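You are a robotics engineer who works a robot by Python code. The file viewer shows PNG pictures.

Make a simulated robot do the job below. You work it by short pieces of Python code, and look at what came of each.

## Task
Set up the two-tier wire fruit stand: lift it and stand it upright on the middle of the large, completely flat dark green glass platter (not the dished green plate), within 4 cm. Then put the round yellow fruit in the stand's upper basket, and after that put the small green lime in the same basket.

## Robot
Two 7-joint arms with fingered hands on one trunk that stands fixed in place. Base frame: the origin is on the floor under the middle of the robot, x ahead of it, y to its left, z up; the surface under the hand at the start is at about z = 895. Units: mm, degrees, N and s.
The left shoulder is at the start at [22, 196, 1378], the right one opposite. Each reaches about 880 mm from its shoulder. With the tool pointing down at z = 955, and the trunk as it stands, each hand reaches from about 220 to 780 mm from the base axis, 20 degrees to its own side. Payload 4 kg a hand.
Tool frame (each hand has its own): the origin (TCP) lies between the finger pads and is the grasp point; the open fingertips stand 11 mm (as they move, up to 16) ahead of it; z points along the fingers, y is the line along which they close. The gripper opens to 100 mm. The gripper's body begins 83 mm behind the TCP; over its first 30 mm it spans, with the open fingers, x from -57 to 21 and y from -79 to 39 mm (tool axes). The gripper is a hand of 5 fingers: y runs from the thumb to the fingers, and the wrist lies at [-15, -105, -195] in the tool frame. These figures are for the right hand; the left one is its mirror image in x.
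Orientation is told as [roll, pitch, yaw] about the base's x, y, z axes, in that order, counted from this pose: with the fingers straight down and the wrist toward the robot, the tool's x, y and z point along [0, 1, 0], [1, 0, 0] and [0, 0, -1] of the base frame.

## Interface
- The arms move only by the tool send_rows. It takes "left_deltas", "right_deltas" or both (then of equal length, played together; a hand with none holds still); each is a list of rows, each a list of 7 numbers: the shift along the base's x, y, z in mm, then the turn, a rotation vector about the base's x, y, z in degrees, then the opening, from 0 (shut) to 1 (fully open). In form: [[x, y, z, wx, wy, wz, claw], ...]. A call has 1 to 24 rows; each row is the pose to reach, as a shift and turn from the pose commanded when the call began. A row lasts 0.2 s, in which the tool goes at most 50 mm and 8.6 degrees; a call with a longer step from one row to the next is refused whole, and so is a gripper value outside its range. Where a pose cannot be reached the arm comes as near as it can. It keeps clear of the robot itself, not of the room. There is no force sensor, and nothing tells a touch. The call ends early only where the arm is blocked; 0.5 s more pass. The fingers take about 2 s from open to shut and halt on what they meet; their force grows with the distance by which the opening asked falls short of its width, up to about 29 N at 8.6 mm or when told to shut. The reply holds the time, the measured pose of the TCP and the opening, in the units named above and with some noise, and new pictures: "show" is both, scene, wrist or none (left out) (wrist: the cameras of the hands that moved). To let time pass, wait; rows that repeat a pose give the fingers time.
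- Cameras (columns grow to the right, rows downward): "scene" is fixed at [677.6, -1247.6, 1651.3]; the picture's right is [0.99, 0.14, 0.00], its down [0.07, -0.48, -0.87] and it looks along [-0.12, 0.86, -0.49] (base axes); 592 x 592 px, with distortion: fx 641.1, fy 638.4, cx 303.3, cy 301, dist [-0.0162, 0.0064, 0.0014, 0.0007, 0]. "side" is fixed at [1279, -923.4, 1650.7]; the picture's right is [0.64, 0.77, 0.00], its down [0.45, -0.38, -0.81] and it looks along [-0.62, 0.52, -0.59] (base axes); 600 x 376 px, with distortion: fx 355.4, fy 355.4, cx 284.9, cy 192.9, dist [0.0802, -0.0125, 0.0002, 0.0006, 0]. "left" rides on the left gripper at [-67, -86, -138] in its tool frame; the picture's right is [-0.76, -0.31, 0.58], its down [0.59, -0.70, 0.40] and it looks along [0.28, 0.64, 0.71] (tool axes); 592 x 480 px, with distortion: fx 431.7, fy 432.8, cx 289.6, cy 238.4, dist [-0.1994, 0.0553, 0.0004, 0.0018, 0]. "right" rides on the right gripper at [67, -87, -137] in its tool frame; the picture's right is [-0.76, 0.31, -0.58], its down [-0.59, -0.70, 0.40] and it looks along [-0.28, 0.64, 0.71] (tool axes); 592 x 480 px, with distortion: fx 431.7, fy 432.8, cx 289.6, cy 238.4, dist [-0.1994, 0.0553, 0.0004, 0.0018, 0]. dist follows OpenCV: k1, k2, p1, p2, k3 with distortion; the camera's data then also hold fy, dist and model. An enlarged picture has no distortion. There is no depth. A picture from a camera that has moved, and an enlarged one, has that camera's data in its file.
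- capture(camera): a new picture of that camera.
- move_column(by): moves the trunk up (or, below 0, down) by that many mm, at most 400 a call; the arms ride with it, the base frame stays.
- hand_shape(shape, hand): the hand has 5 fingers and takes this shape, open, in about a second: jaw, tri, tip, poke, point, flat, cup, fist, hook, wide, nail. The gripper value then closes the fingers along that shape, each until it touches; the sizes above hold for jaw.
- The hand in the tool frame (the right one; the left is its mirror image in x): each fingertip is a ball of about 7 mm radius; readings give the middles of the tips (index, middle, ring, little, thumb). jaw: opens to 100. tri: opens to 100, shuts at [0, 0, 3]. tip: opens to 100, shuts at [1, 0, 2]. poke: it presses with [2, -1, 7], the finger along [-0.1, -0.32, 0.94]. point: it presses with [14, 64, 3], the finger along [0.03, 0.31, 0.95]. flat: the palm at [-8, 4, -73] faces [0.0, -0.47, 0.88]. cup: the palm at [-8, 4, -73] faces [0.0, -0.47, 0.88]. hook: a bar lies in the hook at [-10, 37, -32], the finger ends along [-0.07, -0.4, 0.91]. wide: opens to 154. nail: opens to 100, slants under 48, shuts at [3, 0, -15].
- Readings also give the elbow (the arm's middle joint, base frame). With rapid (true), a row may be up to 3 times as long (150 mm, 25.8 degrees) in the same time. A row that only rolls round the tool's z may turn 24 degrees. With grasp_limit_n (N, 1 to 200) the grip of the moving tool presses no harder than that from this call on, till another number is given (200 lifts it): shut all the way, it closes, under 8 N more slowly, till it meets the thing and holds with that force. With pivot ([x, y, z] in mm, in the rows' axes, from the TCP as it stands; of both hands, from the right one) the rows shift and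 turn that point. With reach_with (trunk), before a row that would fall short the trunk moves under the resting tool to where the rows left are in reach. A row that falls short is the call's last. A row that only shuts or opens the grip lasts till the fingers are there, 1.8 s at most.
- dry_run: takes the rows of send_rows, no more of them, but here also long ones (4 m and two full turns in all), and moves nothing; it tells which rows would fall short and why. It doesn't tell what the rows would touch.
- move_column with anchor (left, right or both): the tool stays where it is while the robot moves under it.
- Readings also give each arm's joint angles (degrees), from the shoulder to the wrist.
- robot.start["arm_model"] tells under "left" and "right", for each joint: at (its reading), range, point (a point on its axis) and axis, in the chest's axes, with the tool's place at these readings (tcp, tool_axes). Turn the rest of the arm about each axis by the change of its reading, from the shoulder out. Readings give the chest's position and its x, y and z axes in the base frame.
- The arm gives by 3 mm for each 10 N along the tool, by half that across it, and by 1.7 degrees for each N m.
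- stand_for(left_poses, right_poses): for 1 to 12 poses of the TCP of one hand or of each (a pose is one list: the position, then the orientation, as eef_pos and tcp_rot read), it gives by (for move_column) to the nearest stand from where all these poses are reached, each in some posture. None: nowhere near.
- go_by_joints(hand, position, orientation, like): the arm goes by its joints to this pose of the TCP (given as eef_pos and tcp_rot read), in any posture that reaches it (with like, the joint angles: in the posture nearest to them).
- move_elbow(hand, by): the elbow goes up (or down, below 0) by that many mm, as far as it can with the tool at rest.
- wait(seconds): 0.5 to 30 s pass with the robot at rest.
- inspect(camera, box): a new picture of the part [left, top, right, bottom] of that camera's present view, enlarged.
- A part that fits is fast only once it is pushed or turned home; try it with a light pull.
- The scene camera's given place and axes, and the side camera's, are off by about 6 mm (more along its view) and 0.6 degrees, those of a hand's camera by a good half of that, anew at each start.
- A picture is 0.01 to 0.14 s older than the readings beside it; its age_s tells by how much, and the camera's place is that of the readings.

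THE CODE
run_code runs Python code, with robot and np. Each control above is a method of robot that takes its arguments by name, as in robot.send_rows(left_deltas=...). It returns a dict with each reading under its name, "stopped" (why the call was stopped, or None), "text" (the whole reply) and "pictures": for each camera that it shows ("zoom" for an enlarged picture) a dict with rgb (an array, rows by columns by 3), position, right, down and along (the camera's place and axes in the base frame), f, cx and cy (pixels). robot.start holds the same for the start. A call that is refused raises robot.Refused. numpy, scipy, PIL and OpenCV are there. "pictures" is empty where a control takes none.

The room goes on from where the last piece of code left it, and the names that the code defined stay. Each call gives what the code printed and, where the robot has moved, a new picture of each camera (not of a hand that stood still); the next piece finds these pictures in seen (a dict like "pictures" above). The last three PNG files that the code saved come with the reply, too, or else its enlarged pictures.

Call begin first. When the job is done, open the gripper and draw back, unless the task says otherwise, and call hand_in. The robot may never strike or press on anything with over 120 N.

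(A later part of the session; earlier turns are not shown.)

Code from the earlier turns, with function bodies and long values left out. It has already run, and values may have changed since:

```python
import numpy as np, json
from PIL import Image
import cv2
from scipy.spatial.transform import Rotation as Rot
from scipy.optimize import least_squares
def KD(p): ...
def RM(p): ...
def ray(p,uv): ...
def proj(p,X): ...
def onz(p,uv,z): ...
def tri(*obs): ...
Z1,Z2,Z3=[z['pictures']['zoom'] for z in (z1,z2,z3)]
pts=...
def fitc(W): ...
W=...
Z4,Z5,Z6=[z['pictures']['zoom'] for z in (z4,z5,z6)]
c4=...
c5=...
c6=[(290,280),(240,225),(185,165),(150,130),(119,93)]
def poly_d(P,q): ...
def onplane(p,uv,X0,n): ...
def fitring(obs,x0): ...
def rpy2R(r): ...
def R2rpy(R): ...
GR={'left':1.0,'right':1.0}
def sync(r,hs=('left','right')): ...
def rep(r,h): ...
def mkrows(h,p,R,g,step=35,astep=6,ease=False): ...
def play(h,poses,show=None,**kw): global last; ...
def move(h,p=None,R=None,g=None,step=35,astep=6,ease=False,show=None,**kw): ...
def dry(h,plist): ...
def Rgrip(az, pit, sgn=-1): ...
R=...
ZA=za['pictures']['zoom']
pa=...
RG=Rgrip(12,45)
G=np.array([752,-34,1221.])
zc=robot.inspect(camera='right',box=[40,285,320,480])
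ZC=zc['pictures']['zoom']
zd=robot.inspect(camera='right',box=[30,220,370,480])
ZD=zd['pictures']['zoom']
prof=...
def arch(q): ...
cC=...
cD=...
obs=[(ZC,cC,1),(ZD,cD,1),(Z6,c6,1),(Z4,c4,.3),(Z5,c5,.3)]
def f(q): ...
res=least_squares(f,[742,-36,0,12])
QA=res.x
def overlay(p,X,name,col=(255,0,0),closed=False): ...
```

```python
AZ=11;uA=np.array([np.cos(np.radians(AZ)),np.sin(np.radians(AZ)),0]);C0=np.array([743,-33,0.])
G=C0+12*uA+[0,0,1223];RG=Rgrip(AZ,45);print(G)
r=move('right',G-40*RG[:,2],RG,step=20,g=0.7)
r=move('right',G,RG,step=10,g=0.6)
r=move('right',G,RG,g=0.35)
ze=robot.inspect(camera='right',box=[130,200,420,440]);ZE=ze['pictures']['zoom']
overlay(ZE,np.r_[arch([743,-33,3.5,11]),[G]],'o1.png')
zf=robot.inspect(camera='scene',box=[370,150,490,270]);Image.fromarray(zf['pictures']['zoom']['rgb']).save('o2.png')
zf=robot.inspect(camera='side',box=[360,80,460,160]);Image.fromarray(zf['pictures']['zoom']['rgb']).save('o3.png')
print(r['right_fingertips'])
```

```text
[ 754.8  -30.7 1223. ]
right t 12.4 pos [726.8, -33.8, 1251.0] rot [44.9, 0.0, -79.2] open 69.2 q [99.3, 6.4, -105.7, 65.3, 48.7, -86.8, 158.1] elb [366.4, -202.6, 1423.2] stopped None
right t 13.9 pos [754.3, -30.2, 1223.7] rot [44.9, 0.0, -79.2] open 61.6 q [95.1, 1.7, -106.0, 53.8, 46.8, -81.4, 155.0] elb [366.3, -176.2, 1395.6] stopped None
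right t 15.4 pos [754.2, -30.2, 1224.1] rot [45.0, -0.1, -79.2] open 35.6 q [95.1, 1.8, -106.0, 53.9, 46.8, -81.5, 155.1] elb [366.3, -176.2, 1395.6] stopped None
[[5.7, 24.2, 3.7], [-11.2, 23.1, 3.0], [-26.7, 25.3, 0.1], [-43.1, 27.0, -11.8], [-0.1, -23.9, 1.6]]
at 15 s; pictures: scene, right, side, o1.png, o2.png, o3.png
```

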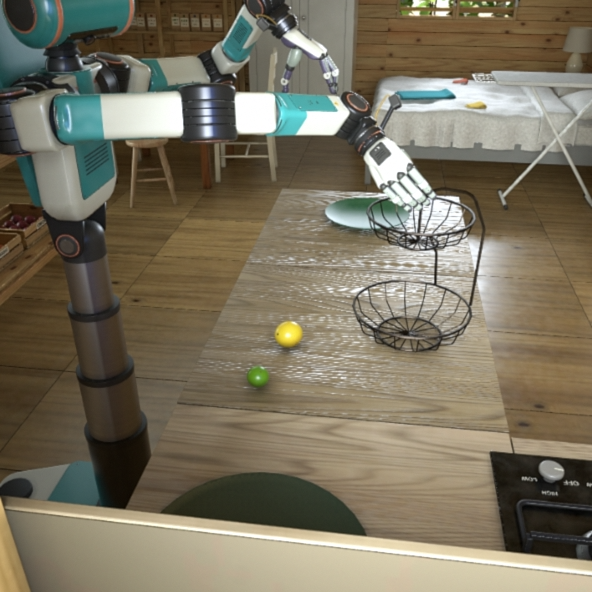

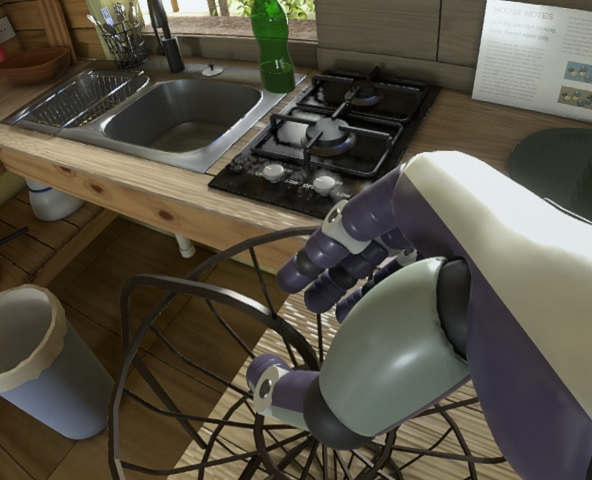

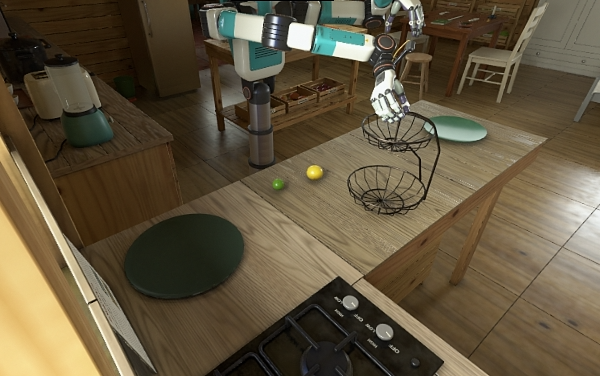

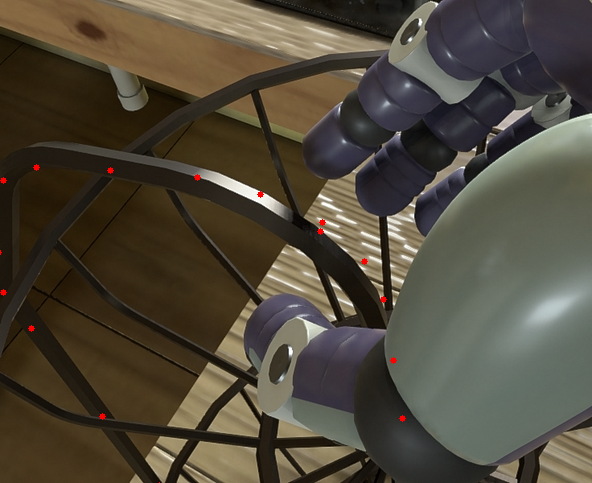

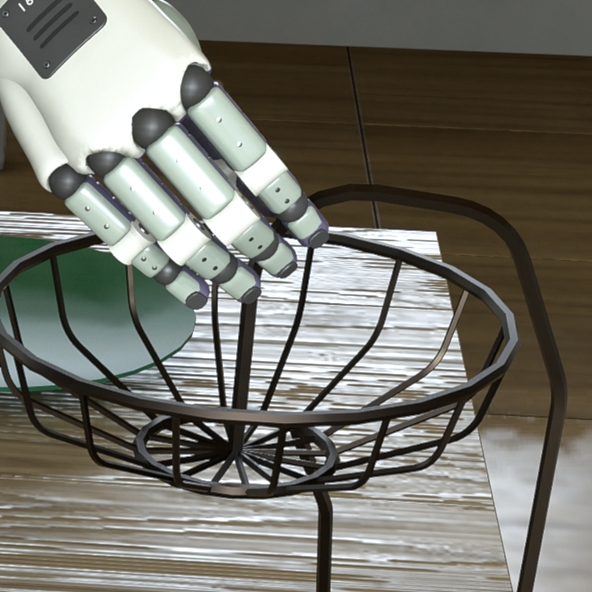

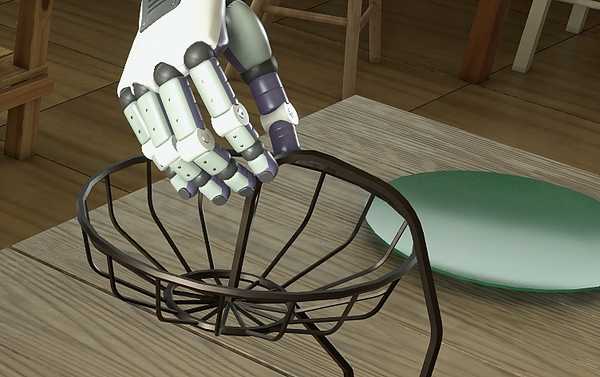

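```python
def tips(r,h='right'):
    return np.array(r[h+'_eef_pos'])+np.array(r[h+'_fingertips'])@rpy2R(r[h+'_tcp_rot']).T
T=tips(r);print(T)
ZS=robot.inspect(camera='scene',box=[390,170,460,240])['pictures']['zoom']
ZT=robot.inspect(camera='side',box=[375,95,435,140])['pictures']['zoom']
A=arch([743,-33,3.5,11])
for p,n in ((ZS,'o1.png'),(ZT,'o2.png'),(ZE,'o3.png')):
    im=p['rgb'].copy()
    for uv in proj(p,T): cv2.circle(im,tuple(int(round(v)) for v in uv),int(7*p['f']/np.linalg.norm(G-p['position'])),(0,255,0),1)
    for uv in proj(p,A): cv2.circle(im,tuple(int(round(v)) for v in uv),3,(255,0,0),-1)
    Image.fromarray(im).save(n)
```

```text
[[ 765.3  -52.7 1225.6]
 [ 752.8  -54.  1214.1]
 [ 740.5  -58.6 1205.2]
 [ 721.1  -64.  1202. ]
 [ 750.8   -6.5 1222.9]]
at 15 s; pictures: o1.png, o2.png, o3.png
```

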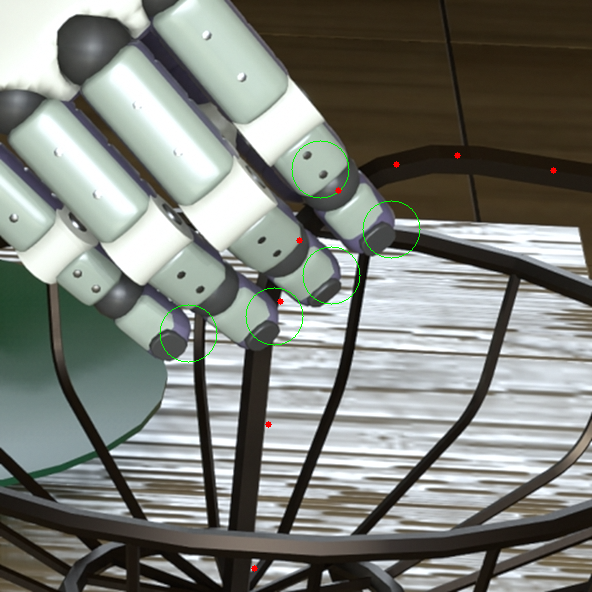

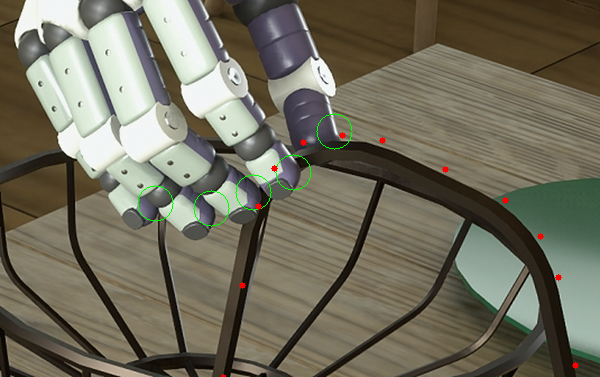

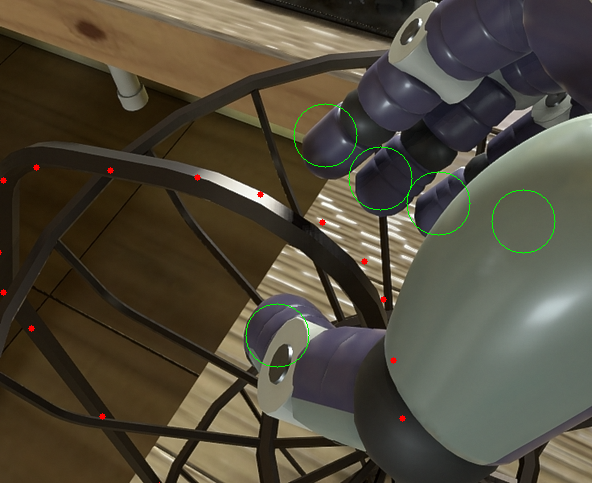

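```python
r=play('right',[(G,RG,0.2),(G,RG,0.0),(G,RG,0.0),(G,RG,0.0)])
print(r['right_fingertips'])
ze=robot.inspect(camera='right',box=[130,200,420,440])
zf=robot.inspect(camera='scene',box=[335,160,515,370])
zf=robot.inspect(camera='side',box=[375,95,435,140])
```

```text
right t 18.1 pos [754.3, -30.2, 1224.0] rot [45.0, -0.1, -79.2] open 5.7 q [95.1, 1.8, -106.0, 53.9, 46.8, -81.5, 155.1] elb [366.3, -176.2, 1395.6] stopped None
[[5.3, 11.8, 2.3], [-10.7, 8.8, 4.1], [-27.0, 4.0, 0.4], [-42.6, 6.2, -12.4], [0.2, -11.8, 2.8]]
at 18 s; pictures: scene, right, side, 037_zoom.png, 038_zoom.png, 039_zoom.png
```

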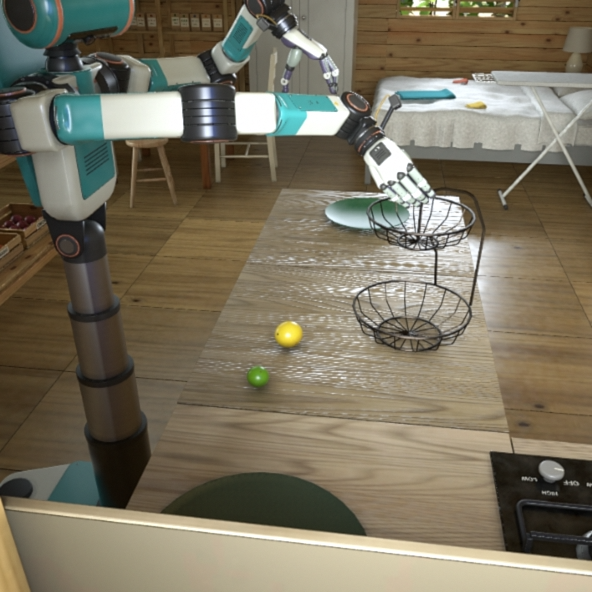

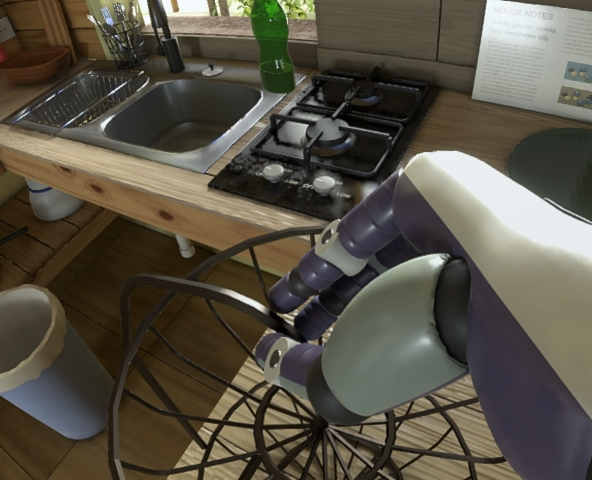

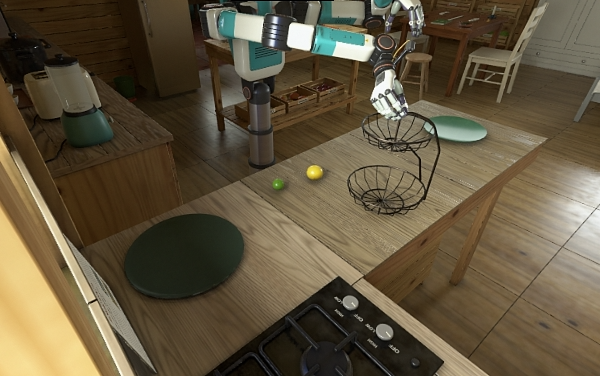

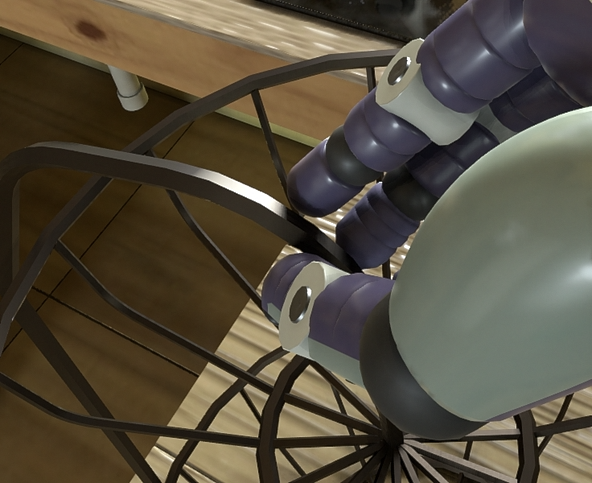

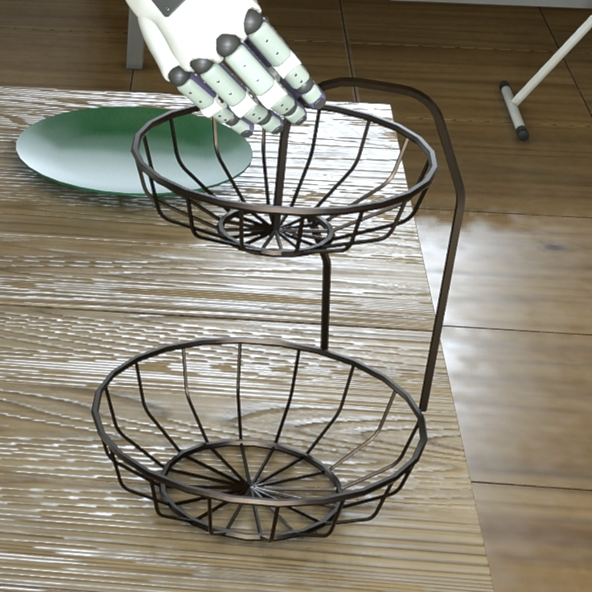

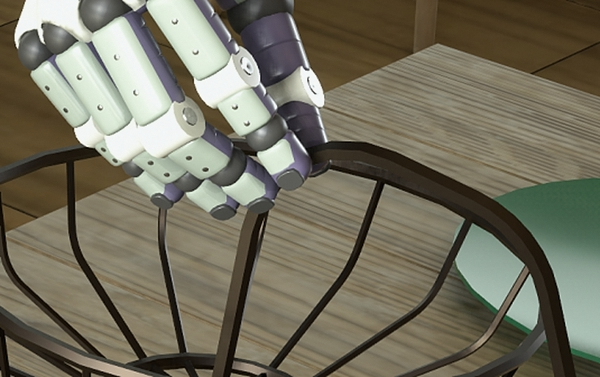

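```python
ZB0=robot.inspect(camera='scene',box=[335,150,515,370])['pictures']['zoom']
r=move('right',G+[0,0,25],step=4)
print(r['right_fingertips'])
ze=robot.inspect(camera='right',box=[130,200,420,440])
ZB1=robot.inspect(camera='scene',box=[335,150,515,370])['pictures']['zoom']
zf=robot.inspect(camera='side',box=[330,95,460,225])
```

```text
right t 20.2 pos [755.0, -30.6, 1247.7] rot [45.0, -0.1, -79.2] open 0.2 q [97.6, 1.8, -106.1, 54.0, 49.0, -82.1, 153.7] elb [363.1, -176.3, 1414.1] stopped None
[[9.6, 6.1, 1.9], [-10.8, 2.0, 2.9], [-27.2, 2.7, 0.0], [-41.7, 3.4, -12.4], [1.0, 2.9, -1.2]]
at 21 s; pictures: scene, right, side, 043_zoom.png, 044_zoom.png, 045_zoom.png
```

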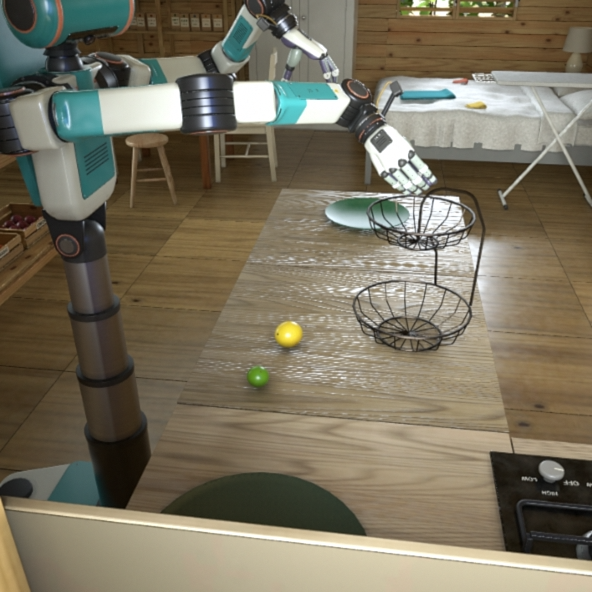

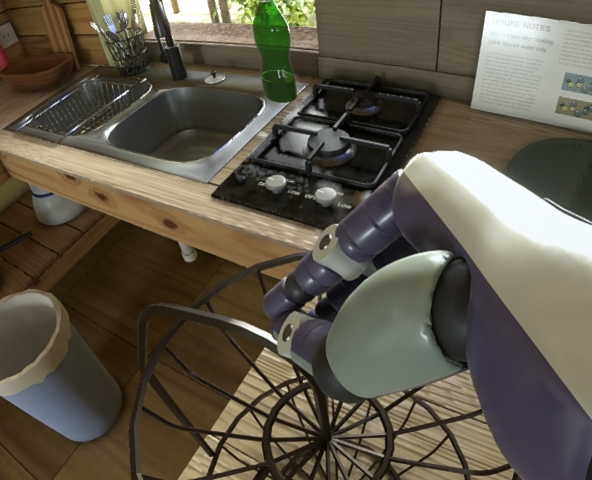

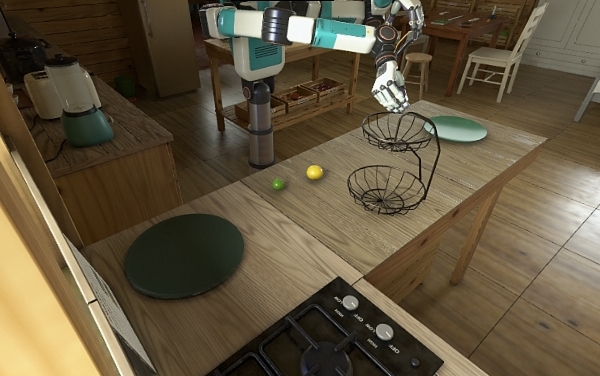

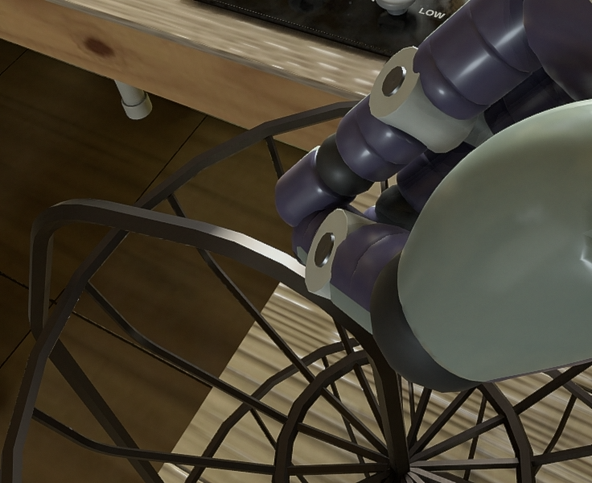

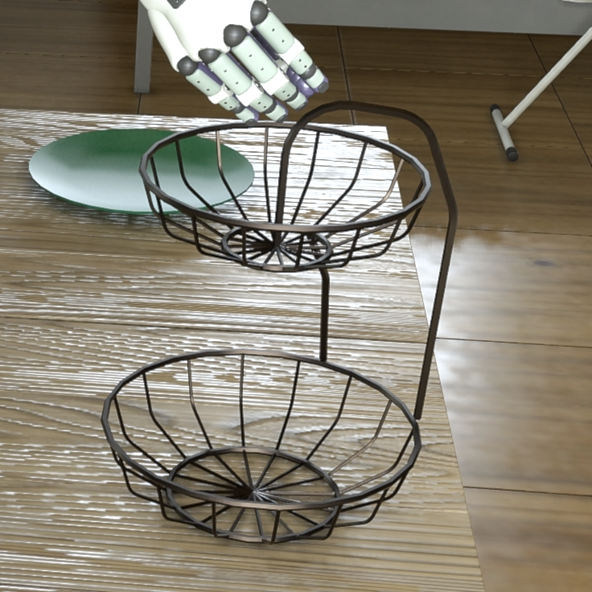

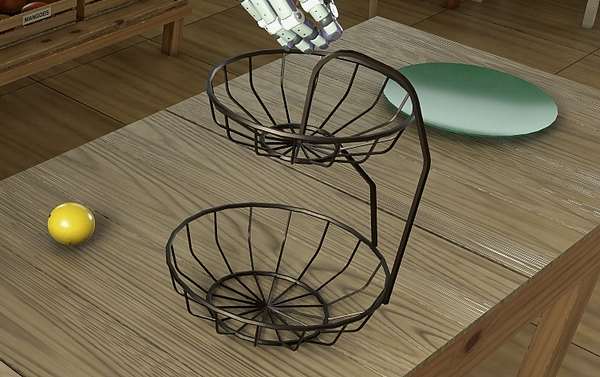

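```python
r=move('right',G+[0,0,25]-90*RG[:,2],step=15)
print(r['text'])
r=robot.hand_shape(shape='tri',hand='right');print(r['right_fingertips'],r['right_opening']);GR['right']=1.0
r=move('right',g=0.0);print(r['right_fingertips'])
a=robot.capture(camera='right')['pictures']['right']['rgb']
b=robot.inspect(camera='side',box=[350,30,440,120])['pictures']['zoom']['rgb']
r=robot.hand_shape(shape='hook',hand='right');print(r['right_fingertips'],r['right_opening']);GR['right']=1.0
c=robot.capture(camera='right')['pictures']['right']['rgb']
d=robot.inspect(camera='side',box=[350,30,440,120])['pictures']['zoom']['rgb']
for g in (0.75,0.5,0.25,0.0):
    r=move('right',g=g);print(g,r['right_fingertips'])
e=robot.capture(camera='right')['pictures']['right']['rgb']
f_=robot.inspect(camera='side',box=[350,30,440,120])['pictures']['zoom']['rgb']
def hcat(ims,name):
    H=max(i.shape[0] for i in ims);Image.fromarray(np.hstack([np.pad(i,((0,H-i.shape[0]),(0,0),(0,0))) for i in ims])).save(name)
hcat([a,b],'o1.png');hcat([c,d],'o2.png');hcat([e,f_],'o3.png')
```

```text
right t 22.7 pos [692.7, -42.3, 1311.9] rot [45.0, -0.1, -79.2] open 0.2 q [105.7, 11.1, -102.9, 76.0, 52.1, -93.7, 158.3] elb [354.0, -232.6, 1463.5] stopped None
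t: 22.7
left_eef_pos: [480.3, 300.7, 1348.7]
left_tcp_rot: [0.1, 0.0, 0.0]
left_opening: 99.8
left_shape: jaw
left_fingertips: [[-5.6, 54.7, 0.5], [11.6, 56.3, 3.6], [28.0, 58.1, 0.5], [42.8, 53.1, -21.2], [0.5, -58.2, 2.8]]
left_joint angles: [72.9, 62.5, -36.9, 114.8, 70.5, -100.8, 39.4]
left_elbow: [194.6, 492.3, 1348.5]
right_eef_pos: [692.7, -42.3, 1311.9]
right_tcp_rot: [45.0, -0.1, -79.2]
right_opening: 0.2
right_shape: jaw
right_fingertips: [[6.5, 5.0, 1.4], [-11.3, 2.2, 4.3], [-27.2, 2.7, 0.0], [-42.3, 5.0, -11.2], [-0.4, 3.0, -0.2]]
right_joint angles: [105.7, 11.1, -102.9, 76.0, 52.1, -93.7, 158.3]
right_elbow: [354.0, -232.6, 1463.5]
right joints allow a turn about the tool's z of: [50.0, -360.0]
trunk travel left (down, up): [-575.0, 172.0]
chest position: [1.9, -0.5, 1378.4]
chest axes: [[1.0, 0.0, -0.0079], [0.0, 1.0, -0.0003], [0.0079, 0.0003, 1.0]]
[[8.3, 51.0, 1.4], [-8.7, 51.4, 5.6], [-23.3, -16.7, -41.5], [-34.8, -18.0, -44.6], [0.0, -53.9, 4.5]] 97.0
right t 28.4 pos [692.6, -42.4, 1311.7] rot [45.0, -0.1, -79.2] open 0.0 q [105.7, 11.1, -102.9, 76.0, 52.1, -93.7, 158.3] elb [354.0, -232.6, 1463.5] stopped None
[[8.0, 4.1, 0.6], [-9.4, 0.8, 3.3], [-23.9, -17.9, -42.8], [-32.6, -16.1, -50.7], [0.3, -3.6, 0.9]]
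[[9.5, 44.2, -7.6], [-9.7, 49.1, -1.6], [-28.9, 43.1, -7.9], [-49.2, 33.9, -22.1], [47.8, 49.2, -40.7]] 40.2
right t 31.3 pos [692.6, -42.3, 1311.7] rot [45.0, -0.1, -79.2] open 29.7 q [105.7, 11.1, -102.9, 76.0, 52.1, -93.7, 158.3] elb [354.0, -232.6, 1463.5] stopped None
0.75 [[7.8, 25.1, -11.8], [-9.1, 27.9, -6.1], [-27.2, 22.0, -11.7], [-45.8, 16.1, -26.3], [48.3, 48.1, -39.6]]
right t 32.6 pos [692.6, -42.4, 1311.7] rot [45.0, -0.1, -79.2] open 20.1 q [105.7, 11.1, -102.9, 76.0, 52.1, -93.7, 158.3] elb [354.0, -232.6, 1463.5] stopped None
0.5 [[6.4, 11.8, -18.6], [-9.1, 13.0, -13.5], [-27.6, 9.5, -17.7], [-44.2, 4.4, -31.4], [48.4, 47.7, -39.1]]
right t 33.9 pos [692.6, -42.4, 1311.7] rot [45.0, -0.1, -79.2] open 10.8 q [105.7, 11.1, -102.9, 76.0, 52.1, -93.7, 158.3] elb [354.0, -232.6, 1463.5] stopped None
0.25 [[7.3, 1.1, -28.3], [-10.1, 1.8, -25.8], [-26.5, -1.2, -27.4], [-43.8, -2.1, -37.5], [42.1, 51.7, -39.8]]
right t 35.6 pos [692.6, -42.4, 1311.7] rot [45.0, -0.1, -79.2] open 0.6 q [105.7, 11.1, -102.9, 76.0, 52.1, -93.7, 158.3] elb [354.0, -232.6, 1463.5] stopped None
0.0 [[6.1, -10.2, -44.5], [-9.8, -11.2, -42.8], [-26.1, -12.9, -45.9], [-42.6, -11.1, -48.7], [39.3, 52.7, -41.5]]
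at 36 s; pictures: scene, right, side, o1.png, o2.png, o3.png
```

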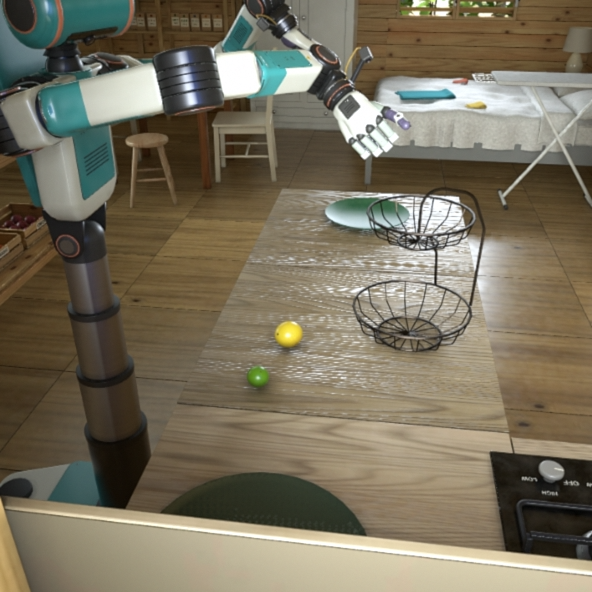

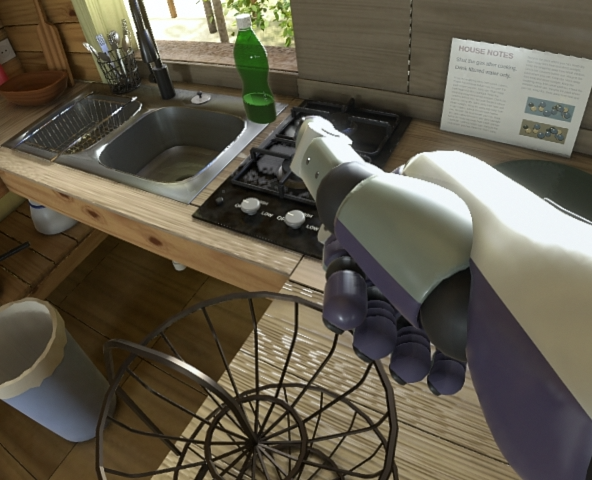

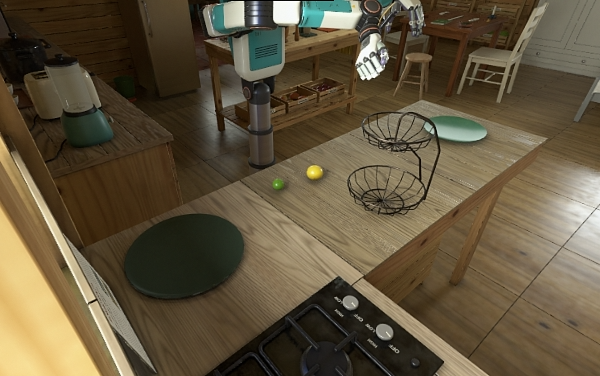

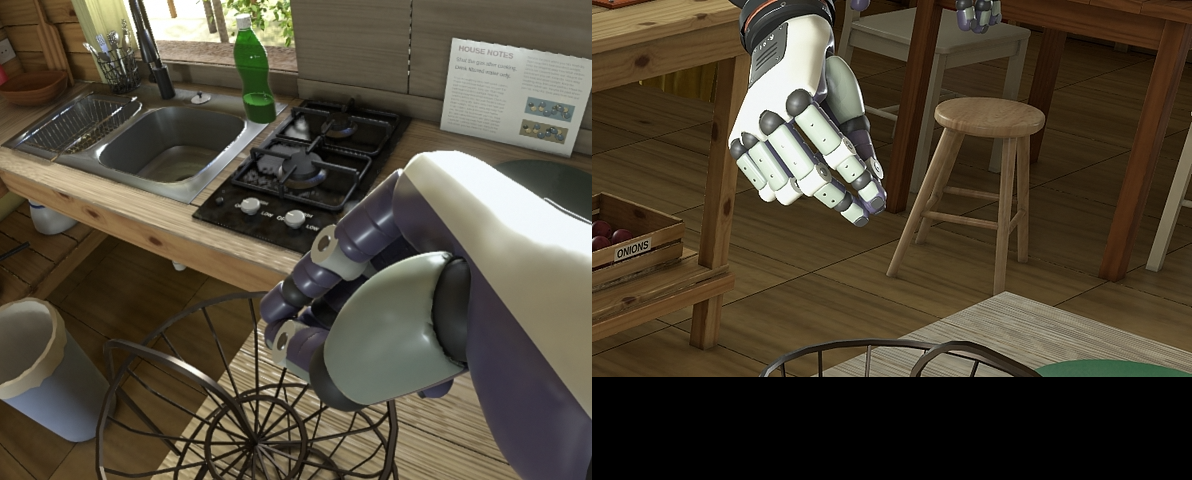

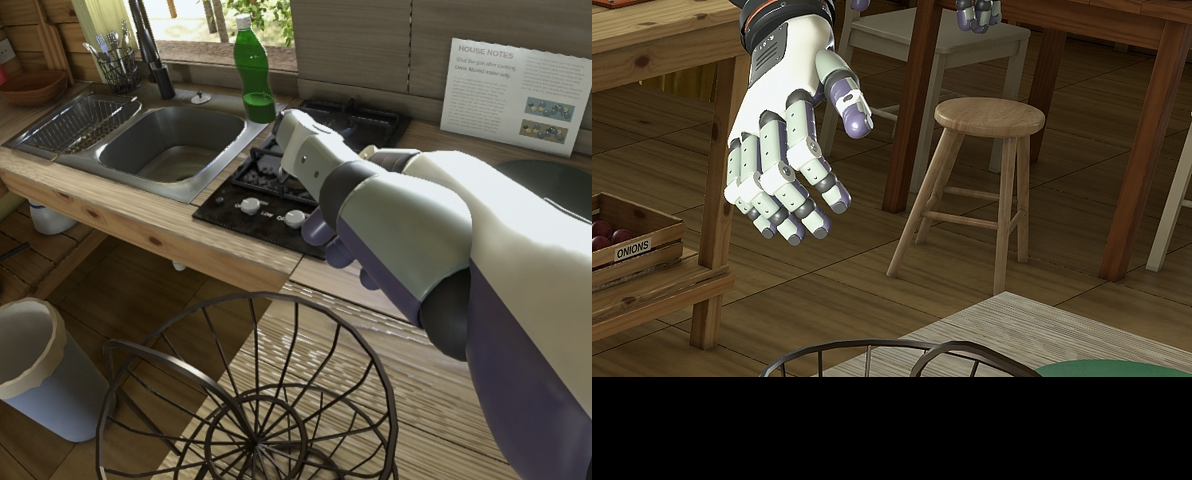

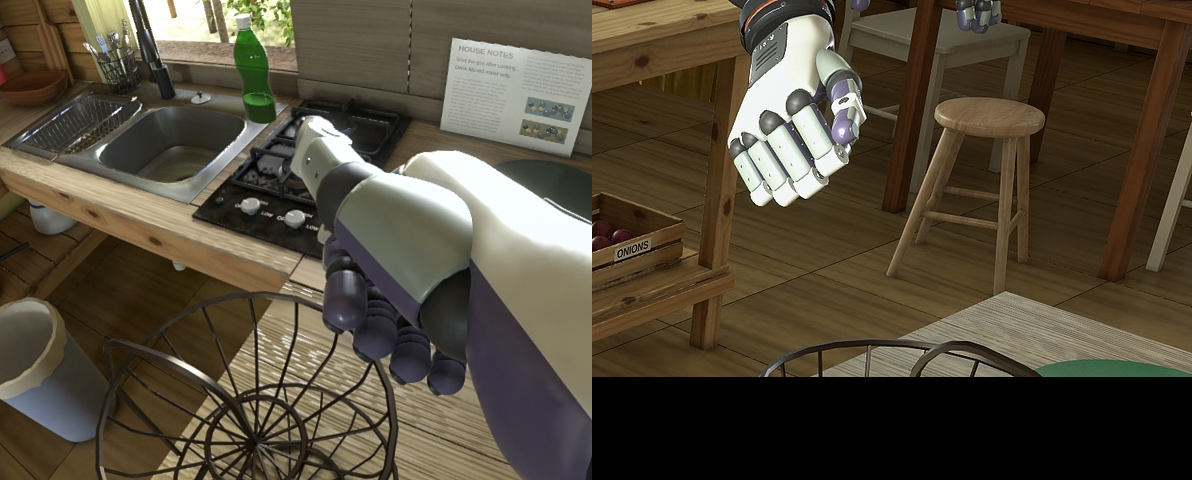

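```python
HK={}
for g,n in ((0.0,'o1.png'),(0.5,'o2.png'),(1.0,'o3.png')):
    r=move('right',g=g)
    a=robot.inspect(camera='scene',box=[320,85,420,185])['pictures']['zoom']
    b=robot.inspect(camera='side',box=[325,28,421,88])['pictures']['zoom']
    HK[g]=(a,b,r);ims=[]
    for p in (a,b):
        im=p['rgb'].copy()
        for uv in proj(p,tips(r)): cv2.circle(im,tuple(int(round(v)) for v in uv),3,(255,0,0),-1)
        ims.append(im)
    hcat(ims,n)
```

```text
right t 36.3 pos [692.6, -42.3, 1311.7] rot [45.0, -0.1, -79.2] open 0.0 q [105.7, 11.1, -102.9, 76.0, 52.1, -93.7, 158.3] elb [354.0, -232.6, 1463.5] stopped None
right t 37.5 pos [692.6, -42.4, 1311.7] rot [45.0, -0.1, -79.2] open 19.8 q [105.7, 11.1, -102.9, 76.0, 52.1, -93.7, 158.3] elb [354.0, -232.6, 1463.5] stopped None
right t 38.3 pos [692.6, -42.4, 1311.7] rot [45.0, -0.1, -79.2] open 39.8 q [105.7, 11.1, -102.9, 76.0, 52.1, -93.7, 158.3] elb [354.0, -232.6, 1463.5] stopped None
at 38 s; pictures: scene, right, side, o1.png, o2.png, o3.png
```

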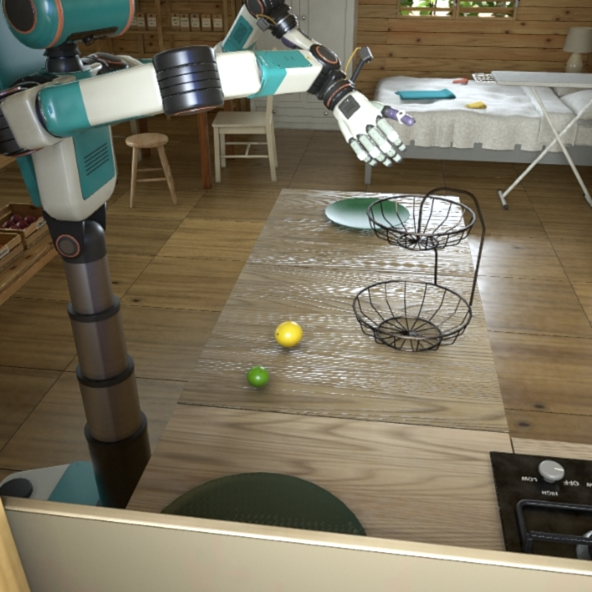

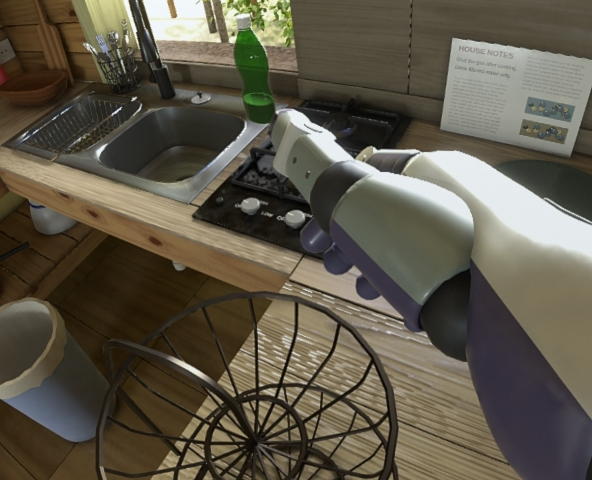

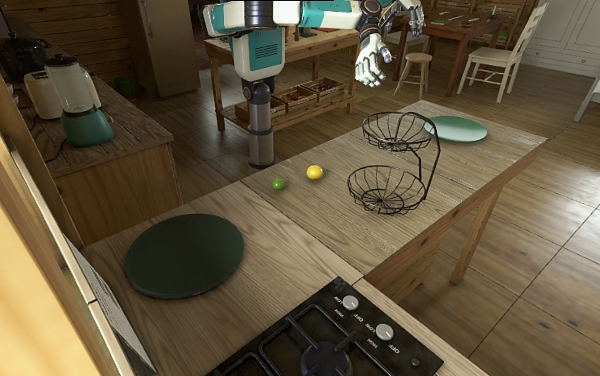

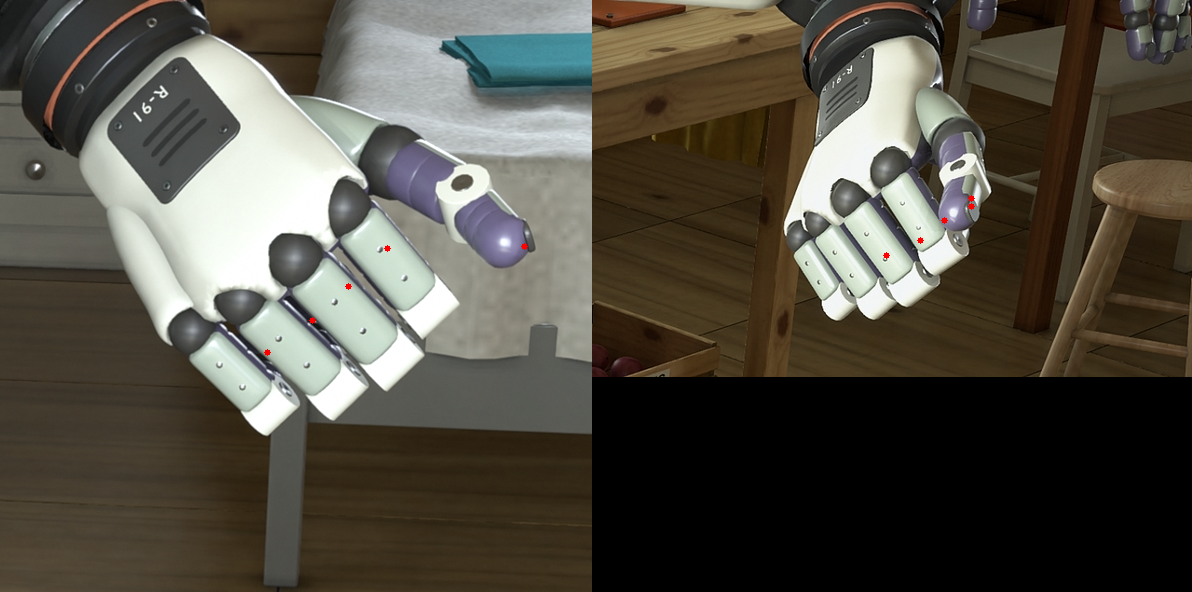

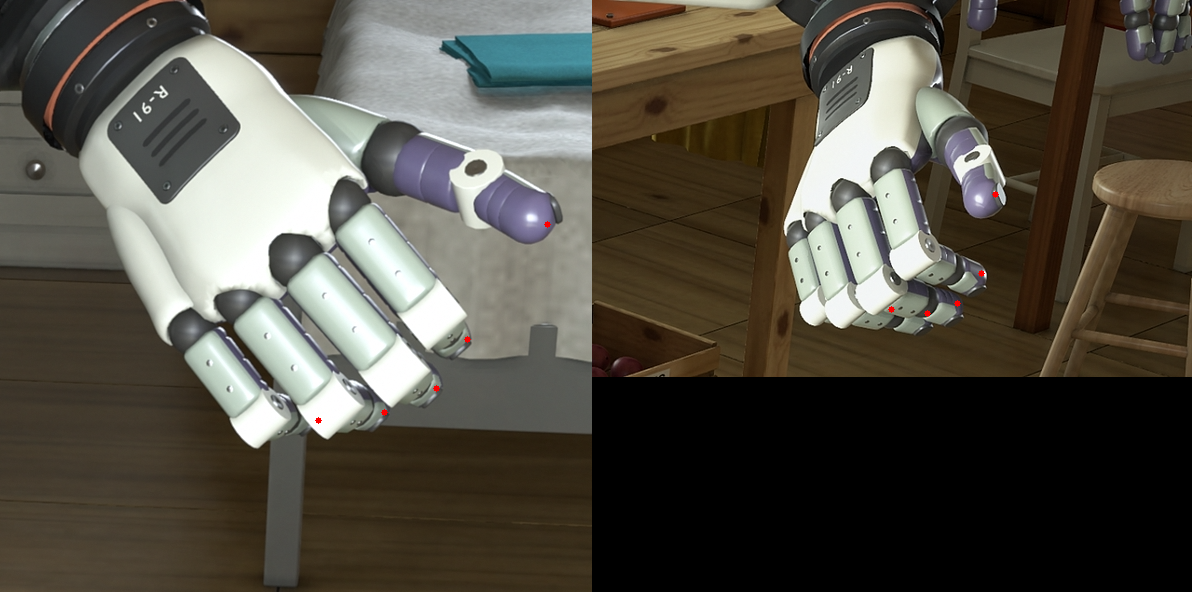

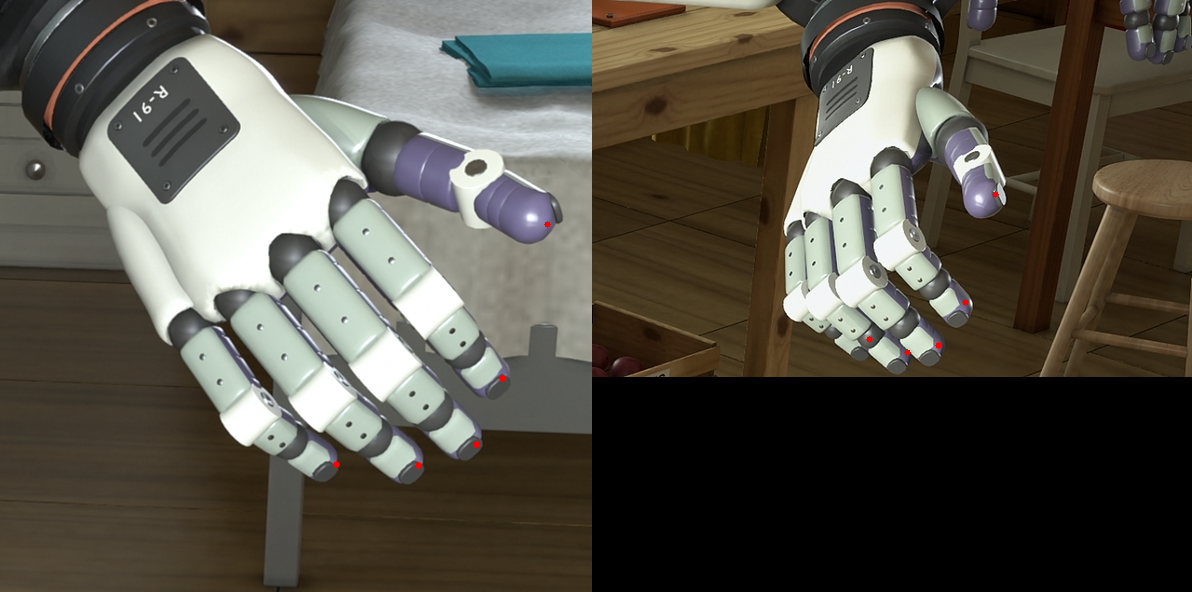

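```python
def tl(g,ua,ub):
    a,b,r=HK[g];X,e=tri((a,np.array(ua)+[13,3]),(b,np.array(ub)+[11,-6]))
    return (X-np.array(r['right_eef_pos']))@rpy2R(r['right_tcp_rot']),e
for n,g,ua,ub in [('iMCP',1.,(350,203),(299,166)),('iPIP',1.,(432,305),(308,243)),('iDIP',1.,(466,349),(339,283)),('itip',1.,(491,378),(362,310)),('mMCP',1.,(296,259),(254,198)),('mPIP',1.,(384,365),(270,280)),('mDIP',1.,(433,415),(309,322)),('rMCP',1.,(238,308),(222,225)),('lMCP',1.,(190,328),(205,235)),('rPIP',1.,(320,402),(232,296)),('lPIP',1.,(250,415),(206,305)),('iPIP',.5,(436,315),(326,252)),('mPIP',.5,(394,373),(292,290)),('iPIP',0.,(432,305),(353,250)),('mPIP',0.,(392,358),(321,286)),('tMCP',1.,(390,157),(365,133)),('tIP',1.,(475,188),(382,168)),('ttip',1.,(530,219),(392,200))]:
    print(n,g,tl(g,ua,ub))
print(HK[1.][2]['right_fingertips'])
```

```text
iMCP 1.0 (array([ 12.3,  28.4, -77.5]), array([0.3, 0.3]))
iPIP 1.0 (array([ 11.3,  55.3, -45.2]), array([0.6, 0.6]))
iDIP 1.0 (array([  9.1,  46.7, -24.4]), array([0.3, 0.3]))
itip 1.0 (array([ 8.2, 40.5, -9.6]), array([0.1, 0.1]))
mMCP 1.0 (array([-10.3,  34.2, -78.4]), array([0.3, 0.3]))
mPIP 1.0 (array([-11. ,  58.1, -42.5]), array([0.3, 0.3]))
mDIP 1.0 (array([-10.9,  50.3, -17.9]), array([0.9, 0.9]))
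rMCP 1.0 (array([-33.3,  29.3, -78.7]), array([0.2, 0.2]))
lMCP 1.0 (array([-49.1,  19. , -81.7]), array([0.4, 0.4]))
rPIP 1.0 (array([-32.4,  55.5, -47.4]), array([0.5, 0.5]))
lPIP 1.0 (array([-52.7,  42. , -54.2]), array([1.3, 1.3]))
iPIP 0.5 (array([  9.7,  43.9, -38.4]), array([0.7, 0.7]))
mPIP 0.5 (array([-11.4,  46.3, -34.5]), array([0.1, 0.1]))
iPIP 0.0 (array([  9.4,  22.7, -34.3]), array([0.2, 0.2]))
mPIP 0.0 (array([-10.8,  24.4, -30.6]), array([0.6, 0.6]))
tMCP 1.0 (array([ 30.3,   1.7, -72.8]), array([1.4, 1.4]))
tIP 1.0 (array([ 42.7,  28. , -53.9]), array([0.5, 0.5]))
ttip 1.0 (array([ 48.3,  44.8, -39.4]), array([0.3, 0.3]))
[[8.2, 39.8, -10.4], [-10.7, 43.8, -1.9], [-28.3, 38.4, -7.8], [-47.1, 28.2, -23.4], [48.9, 46.6, -39.1]]
at 38 s; pictures: none, as the robot has not moved
```

```python
import matplotlib;matplotlib.use('Agg');import matplotlib.pyplot as plt
MCP=np.array([[12,27,-77.5],[-10.5,32,-78],[-32,28,-78.5],[-49,18,-81.5]])
TIP={1.:[[8.2,41,-10],[-10.5,45,-2],[-28.5,40,-8],[-48,30,-23]],.75:[[7.8,25.1,-11.8],[-9.1,27.9,-6.1],[-27.2,22.0,-11.7],[-45.8,16.1,-26.3]],.5:[[6.4,11.8,-18.6],[-9.1,13.0,-13.5],[-27.6,9.5,-17.7],[-44.2,4.4,-31.4]],.25:[[7.3,1.1,-28.3],[-10.1,1.8,-25.8],[-26.5,-1.2,-27.4],[-43.8,-2.1,-37.5]],0.:[[6.1,-10.2,-44.5],[-9.8,-11.2,-42.8],[-26.1,-12.9,-45.9],[-42.6,-11.1,-48.7]]}
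PIP1=np.array([[11,55,-45],[-11,58,-42.5],[-32,55,-47],[-52,42,-54.]])
def fing(g):
    ang=np.interp(g,[0,.25,.5,.75,1],[45,31,18,9,0]);out=[]
    for i in range(4):
        p=MCP[i]+Rot.from_euler('x',ang,degrees=True).apply(PIP1[i]-MCP[i]);p[0]=0.5*(PIP1[i][0]+TIP[g][i][0]);t=np.array(TIP[g][i],float)
        d=t-p;L=np.linalg.norm(d);nn=np.cross(d/L,[1,0,0]);bul=np.interp(g,[0,1],[7,1]);dip=p+0.58*d+bul*nn
        out.append([MCP[i],p,dip,t])
    return np.array(out)
def Rhook(az,phi,rho): return Rgrip(az,phi)@Rot.from_euler('x',rho,degrees=True).as_matrix()
nA=np.array([-uA[1],uA[0],0]);BEND=C0+11*uA+[0,0,1226.5]
def hookpose(phi,rho,b): return BEND-Rgrip(AZ,phi)@np.array(b,float),Rhook(AZ,phi,rho)
def dens(P,n=12): return np.vstack([np.linspace(P[i],P[i+1],n) for i in range(len(P)-1)])
AR=arch([743,-33,3.5,11]);ARd=dens(AR)
def clear(p,R,g): 
    return [round(float(np.linalg.norm(dens(p+F@R.T)[:,None]-ARd[None],axis=2).min()-12.5),1) for F in fing(g)]
for phi,rho,b in [(50,30,(-18,31,-55)),(50,30,(-14,31,-55)),(55,30,(-10,31,-55)),(55,30,(-14,31,-55))]:
    p,R=hookpose(phi,rho,b);print(phi,rho,b,p,R2rpy(R))
    for g in TIP: print(g,clear(p,R,g))
fig,ax=plt.subplots(1,2,figsize=(13,6));p,R=hookpose(55,30,(-12,31,-55))
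for g,c in ((1.,'g'),(.25,'b'),(0.,'r')):
    for F in fing(g):
        W=p+F@R.T-C0;ax[0].plot(W@uA,W[:,2],c+'o-');ax[1].plot(W@nA,W[:,2],c+'o-')
W=AR-C0;ax[0].plot(W@uA,W[:,2],'k',lw=6);ax[1].plot(W@nA,W[:,2],'k',lw=6)
for a in ax: a.set_aspect('equal');a.set_ylim(1120,1300);a.plot([-104,104],[1183,1183],'k:');a.grid()
plt.savefig('o1.png')
for phi,rho in ((50,30),(55,30)):
    p,R=hookpose(phi,rho,(-13,31,-55));Rz=Rot.from_euler('z',-55,degrees=True).as_matrix();p2=np.array([528,-668,10])+Rz@(p-C0)
    dry('right',[(p-80*Rgrip(AZ,phi)[:,2],R),(p,R),(p+[0,0,70],R),(p2+[0,0,60],Rz@R),(p2,Rz@R)])
```

```text
Traceback (most recent call last):
  File "code18", line 2, in <module>
    import matplotlib;matplotlib.use('Agg');import matplotlib.pyplot as plt
    ^^^^^^^^^^^^^^^^^
ModuleNotFoundError: No module named 'matplotlib'
at 38 s; pictures: none, as the robot has not moved
```

```python
MCP=np.array([[12,27,-77.5],[-10.5,32,-78],[-32,28,-78.5],[-49,18,-81.5]])
TIP={1.:[[8.2,41,-10],[-10.5,45,-2],[-28.5,40,-8],[-48,30,-23]],.75:[[7.8,25.1,-11.8],[-9.1,27.9,-6.1],[-27.2,22.0,-11.7],[-45.8,16.1,-26.3]],.5:[[6.4,11.8,-18.6],[-9.1,13.0,-13.5],[-27.6,9.5,-17.7],[-44.2,4.4,-31.4]],.25:[[7.3,1.1,-28.3],[-10.1,1.8,-25.8],[-26.5,-1.2,-27.4],[-43.8,-2.1,-37.5]],0.:[[6.1,-10.2,-44.5],[-9.8,-11.2,-42.8],[-26.1,-12.9,-45.9],[-42.6,-11.1,-48.7]]}
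PIP1=np.array([[11,55,-45],[-11,58,-42.5],[-32,55,-47],[-52,42,-54.]])
def fing(g):
    ang=np.interp(g,[0,.25,.5,.75,1],[45,31,18,9,0]);out=[]
    for i in range(4):
        p=MCP[i]+Rot.from_euler('x',ang,degrees=True).apply(PIP1[i]-MCP[i]);p[0]=0.5*(PIP1[i][0]+TIP[g][i][0]);t=np.array(TIP[g][i],float)
        d=t-p;L=np.linalg.norm(d);nn=np.cross(d/L,[1,0,0]);bul=np.interp(g,[0,1],[7,1]);dip=p+0.58*d+bul*nn
        out.append([MCP[i],p,dip,t])
    return np.array(out)
def Rhook(az,phi,rho): return Rgrip(az,phi)@Rot.from_euler('x',rho,degrees=True).as_matrix()
nA=np.array([-uA[1],uA[0],0]);BEND=C0+11*uA+[0,0,1226.5]
def hookpose(phi,rho,b): return BEND-Rgrip(AZ,phi)@np.array(b,float),Rhook(AZ,phi,rho)
def dens(P,n=12): return np.vstack([np.linspace(P[i],P[i+1],n) for i in range(len(P)-1)])
AR=arch([743,-33,3.5,11]);ARd=dens(AR)
def clear(p,R,g): 
    return [round(float(np.linalg.norm(dens(p+F@R.T)[:,None]-ARd[None],axis=2).min()-12.5),1) for F in fing(g)]
for phi,rho,b in [(50,30,(-18,31,-55)),(50,30,(-14,31,-55)),(55,30,(-10,31,-55)),(55,30,(-14,31,-55))]:
    p,R=hookpose(phi,rho,b);print(phi,rho,b,p,R2rpy(R))
    for g in TIP: print(g,clear(p,R,g))
def draw(p,R,name):
    im=np.full((600,1200,3),255,np.uint8)
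    def px(W,k): return np.c_[300+600*k+2.5*((W-C0)@(uA,nA)[k]),(1330-W[:,2])*2.5].astype(np.int32)
    for k in (0,1):
        for g,c in ((1.,(120,220,120)),(.25,(120,120,255)),(0.,(255,100,100))):
            for F in fing(g): cv2.polylines(im,[px(p+F@R.T,k)],False,c,6)
        cv2.polylines(im,[px(AR,k)],False,(0,0,0),8)
        cv2.polylines(im,[px(C0+np.array([[0,0,1183]])+np.outer([-104,104],(uA,nA)[k]),k)],False,(0,0,0),1)
        cv2.polylines(im,[px(p+np.array([[-8,20,-64],[-8,4,-73],[-8,-30,-91],[-15,-105,-195]])@R.T,k)],False,(200,150,0),4)
    Image.fromarray(im).save(name)
draw(*hookpose(55,30,(-12,31,-55)),'o1.png')
for phi,rho in ((50,30),(55,30)):
    p,R=hookpose(phi,rho,(-13,31,-55));Rz=Rot.from_euler('z',-55,degrees=True).as_matrix();p2=np.array([528,-668,10])+Rz@(p-C0)
    dry('right',[(p-80*Rgrip(AZ,phi)[:,2],R),(p,R),(p+[0,0,70],R),(p2+[0,0,60],Rz@R),(p2,Rz@R)])
```

```text
50 30 (-18, 31, -55) [ 800.6    9.8 1204.9] [ 54.   18.7 -55.1]
1.0 [10.2, 23.2, 20.0, 15.6]
0.75 [5.2, 23.1, 20.0, 10.5]
0.5 [1.8, 18.4, 19.7, 6.1]
0.25 [-2.2, 14.5, 17.5, 2.5]
0.0 [-5.9, 8.1, 8.3, -2.6]
50 30 (-14, 31, -55) [ 798.1    9.3 1201.9] [ 54.   18.7 -55.1]
1.0 [13.8, 23.3, 20.1, 14.6]
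0.75 [8.7, 23.3, 20.1, 7.9]
0.5 [5.4, 21.9, 19.4, 3.5]
0.25 [1.3, 17.7, 16.7, -0.0]
0.0 [-2.5, 9.0, 8.0, -5.1]
55 30 (-10, 31, -55) [ 797.7    9.2 1203.1] [ 58.8  16.7 -53.7]
1.0 [12.0, 23.4, 20.1, 16.1]
0.75 [7.2, 23.4, 20.1, 9.9]
0.5 [4.6, 21.4, 19.4, 5.1]
0.25 [0.8, 18.2, 16.9, 1.4]
0.0 [-2.3, 9.5, 7.9, -3.9]
55 30 (-14, 31, -55) [ 800.     9.7 1206.4] [ 58.8  16.7 -53.7]
1.0 [8.4, 23.2, 20.0, 15.6]
0.75 [3.5, 21.6, 20.0, 12.2]
0.5 [0.9, 17.7, 19.6, 7.4]
0.25 [-2.8, 14.7, 17.5, 3.7]
0.0 [-5.8, 8.6, 8.5, -1.7]
every row is in reach
right fingertips at the last pose, as now bent (base frame): [[576.0, -726.0, 1210.0], [572.0, -722.0, 1191.0], [562.0, -709.0, 1182.0], [544.0, -689.0, 1178.0], [569.0, -747.0, 1255.0]]
every row is in reach
right fingertips at the last pose, as now bent (base frame): [[578.0, -727.0, 1216.0], [575.0, -725.0, 1196.0], [565.0, -712.0, 1185.0], [547.0, -692.0, 1180.0], [567.0, -746.0, 1262.0]]
at 38 s; pictures: scene, side, o1.png
```

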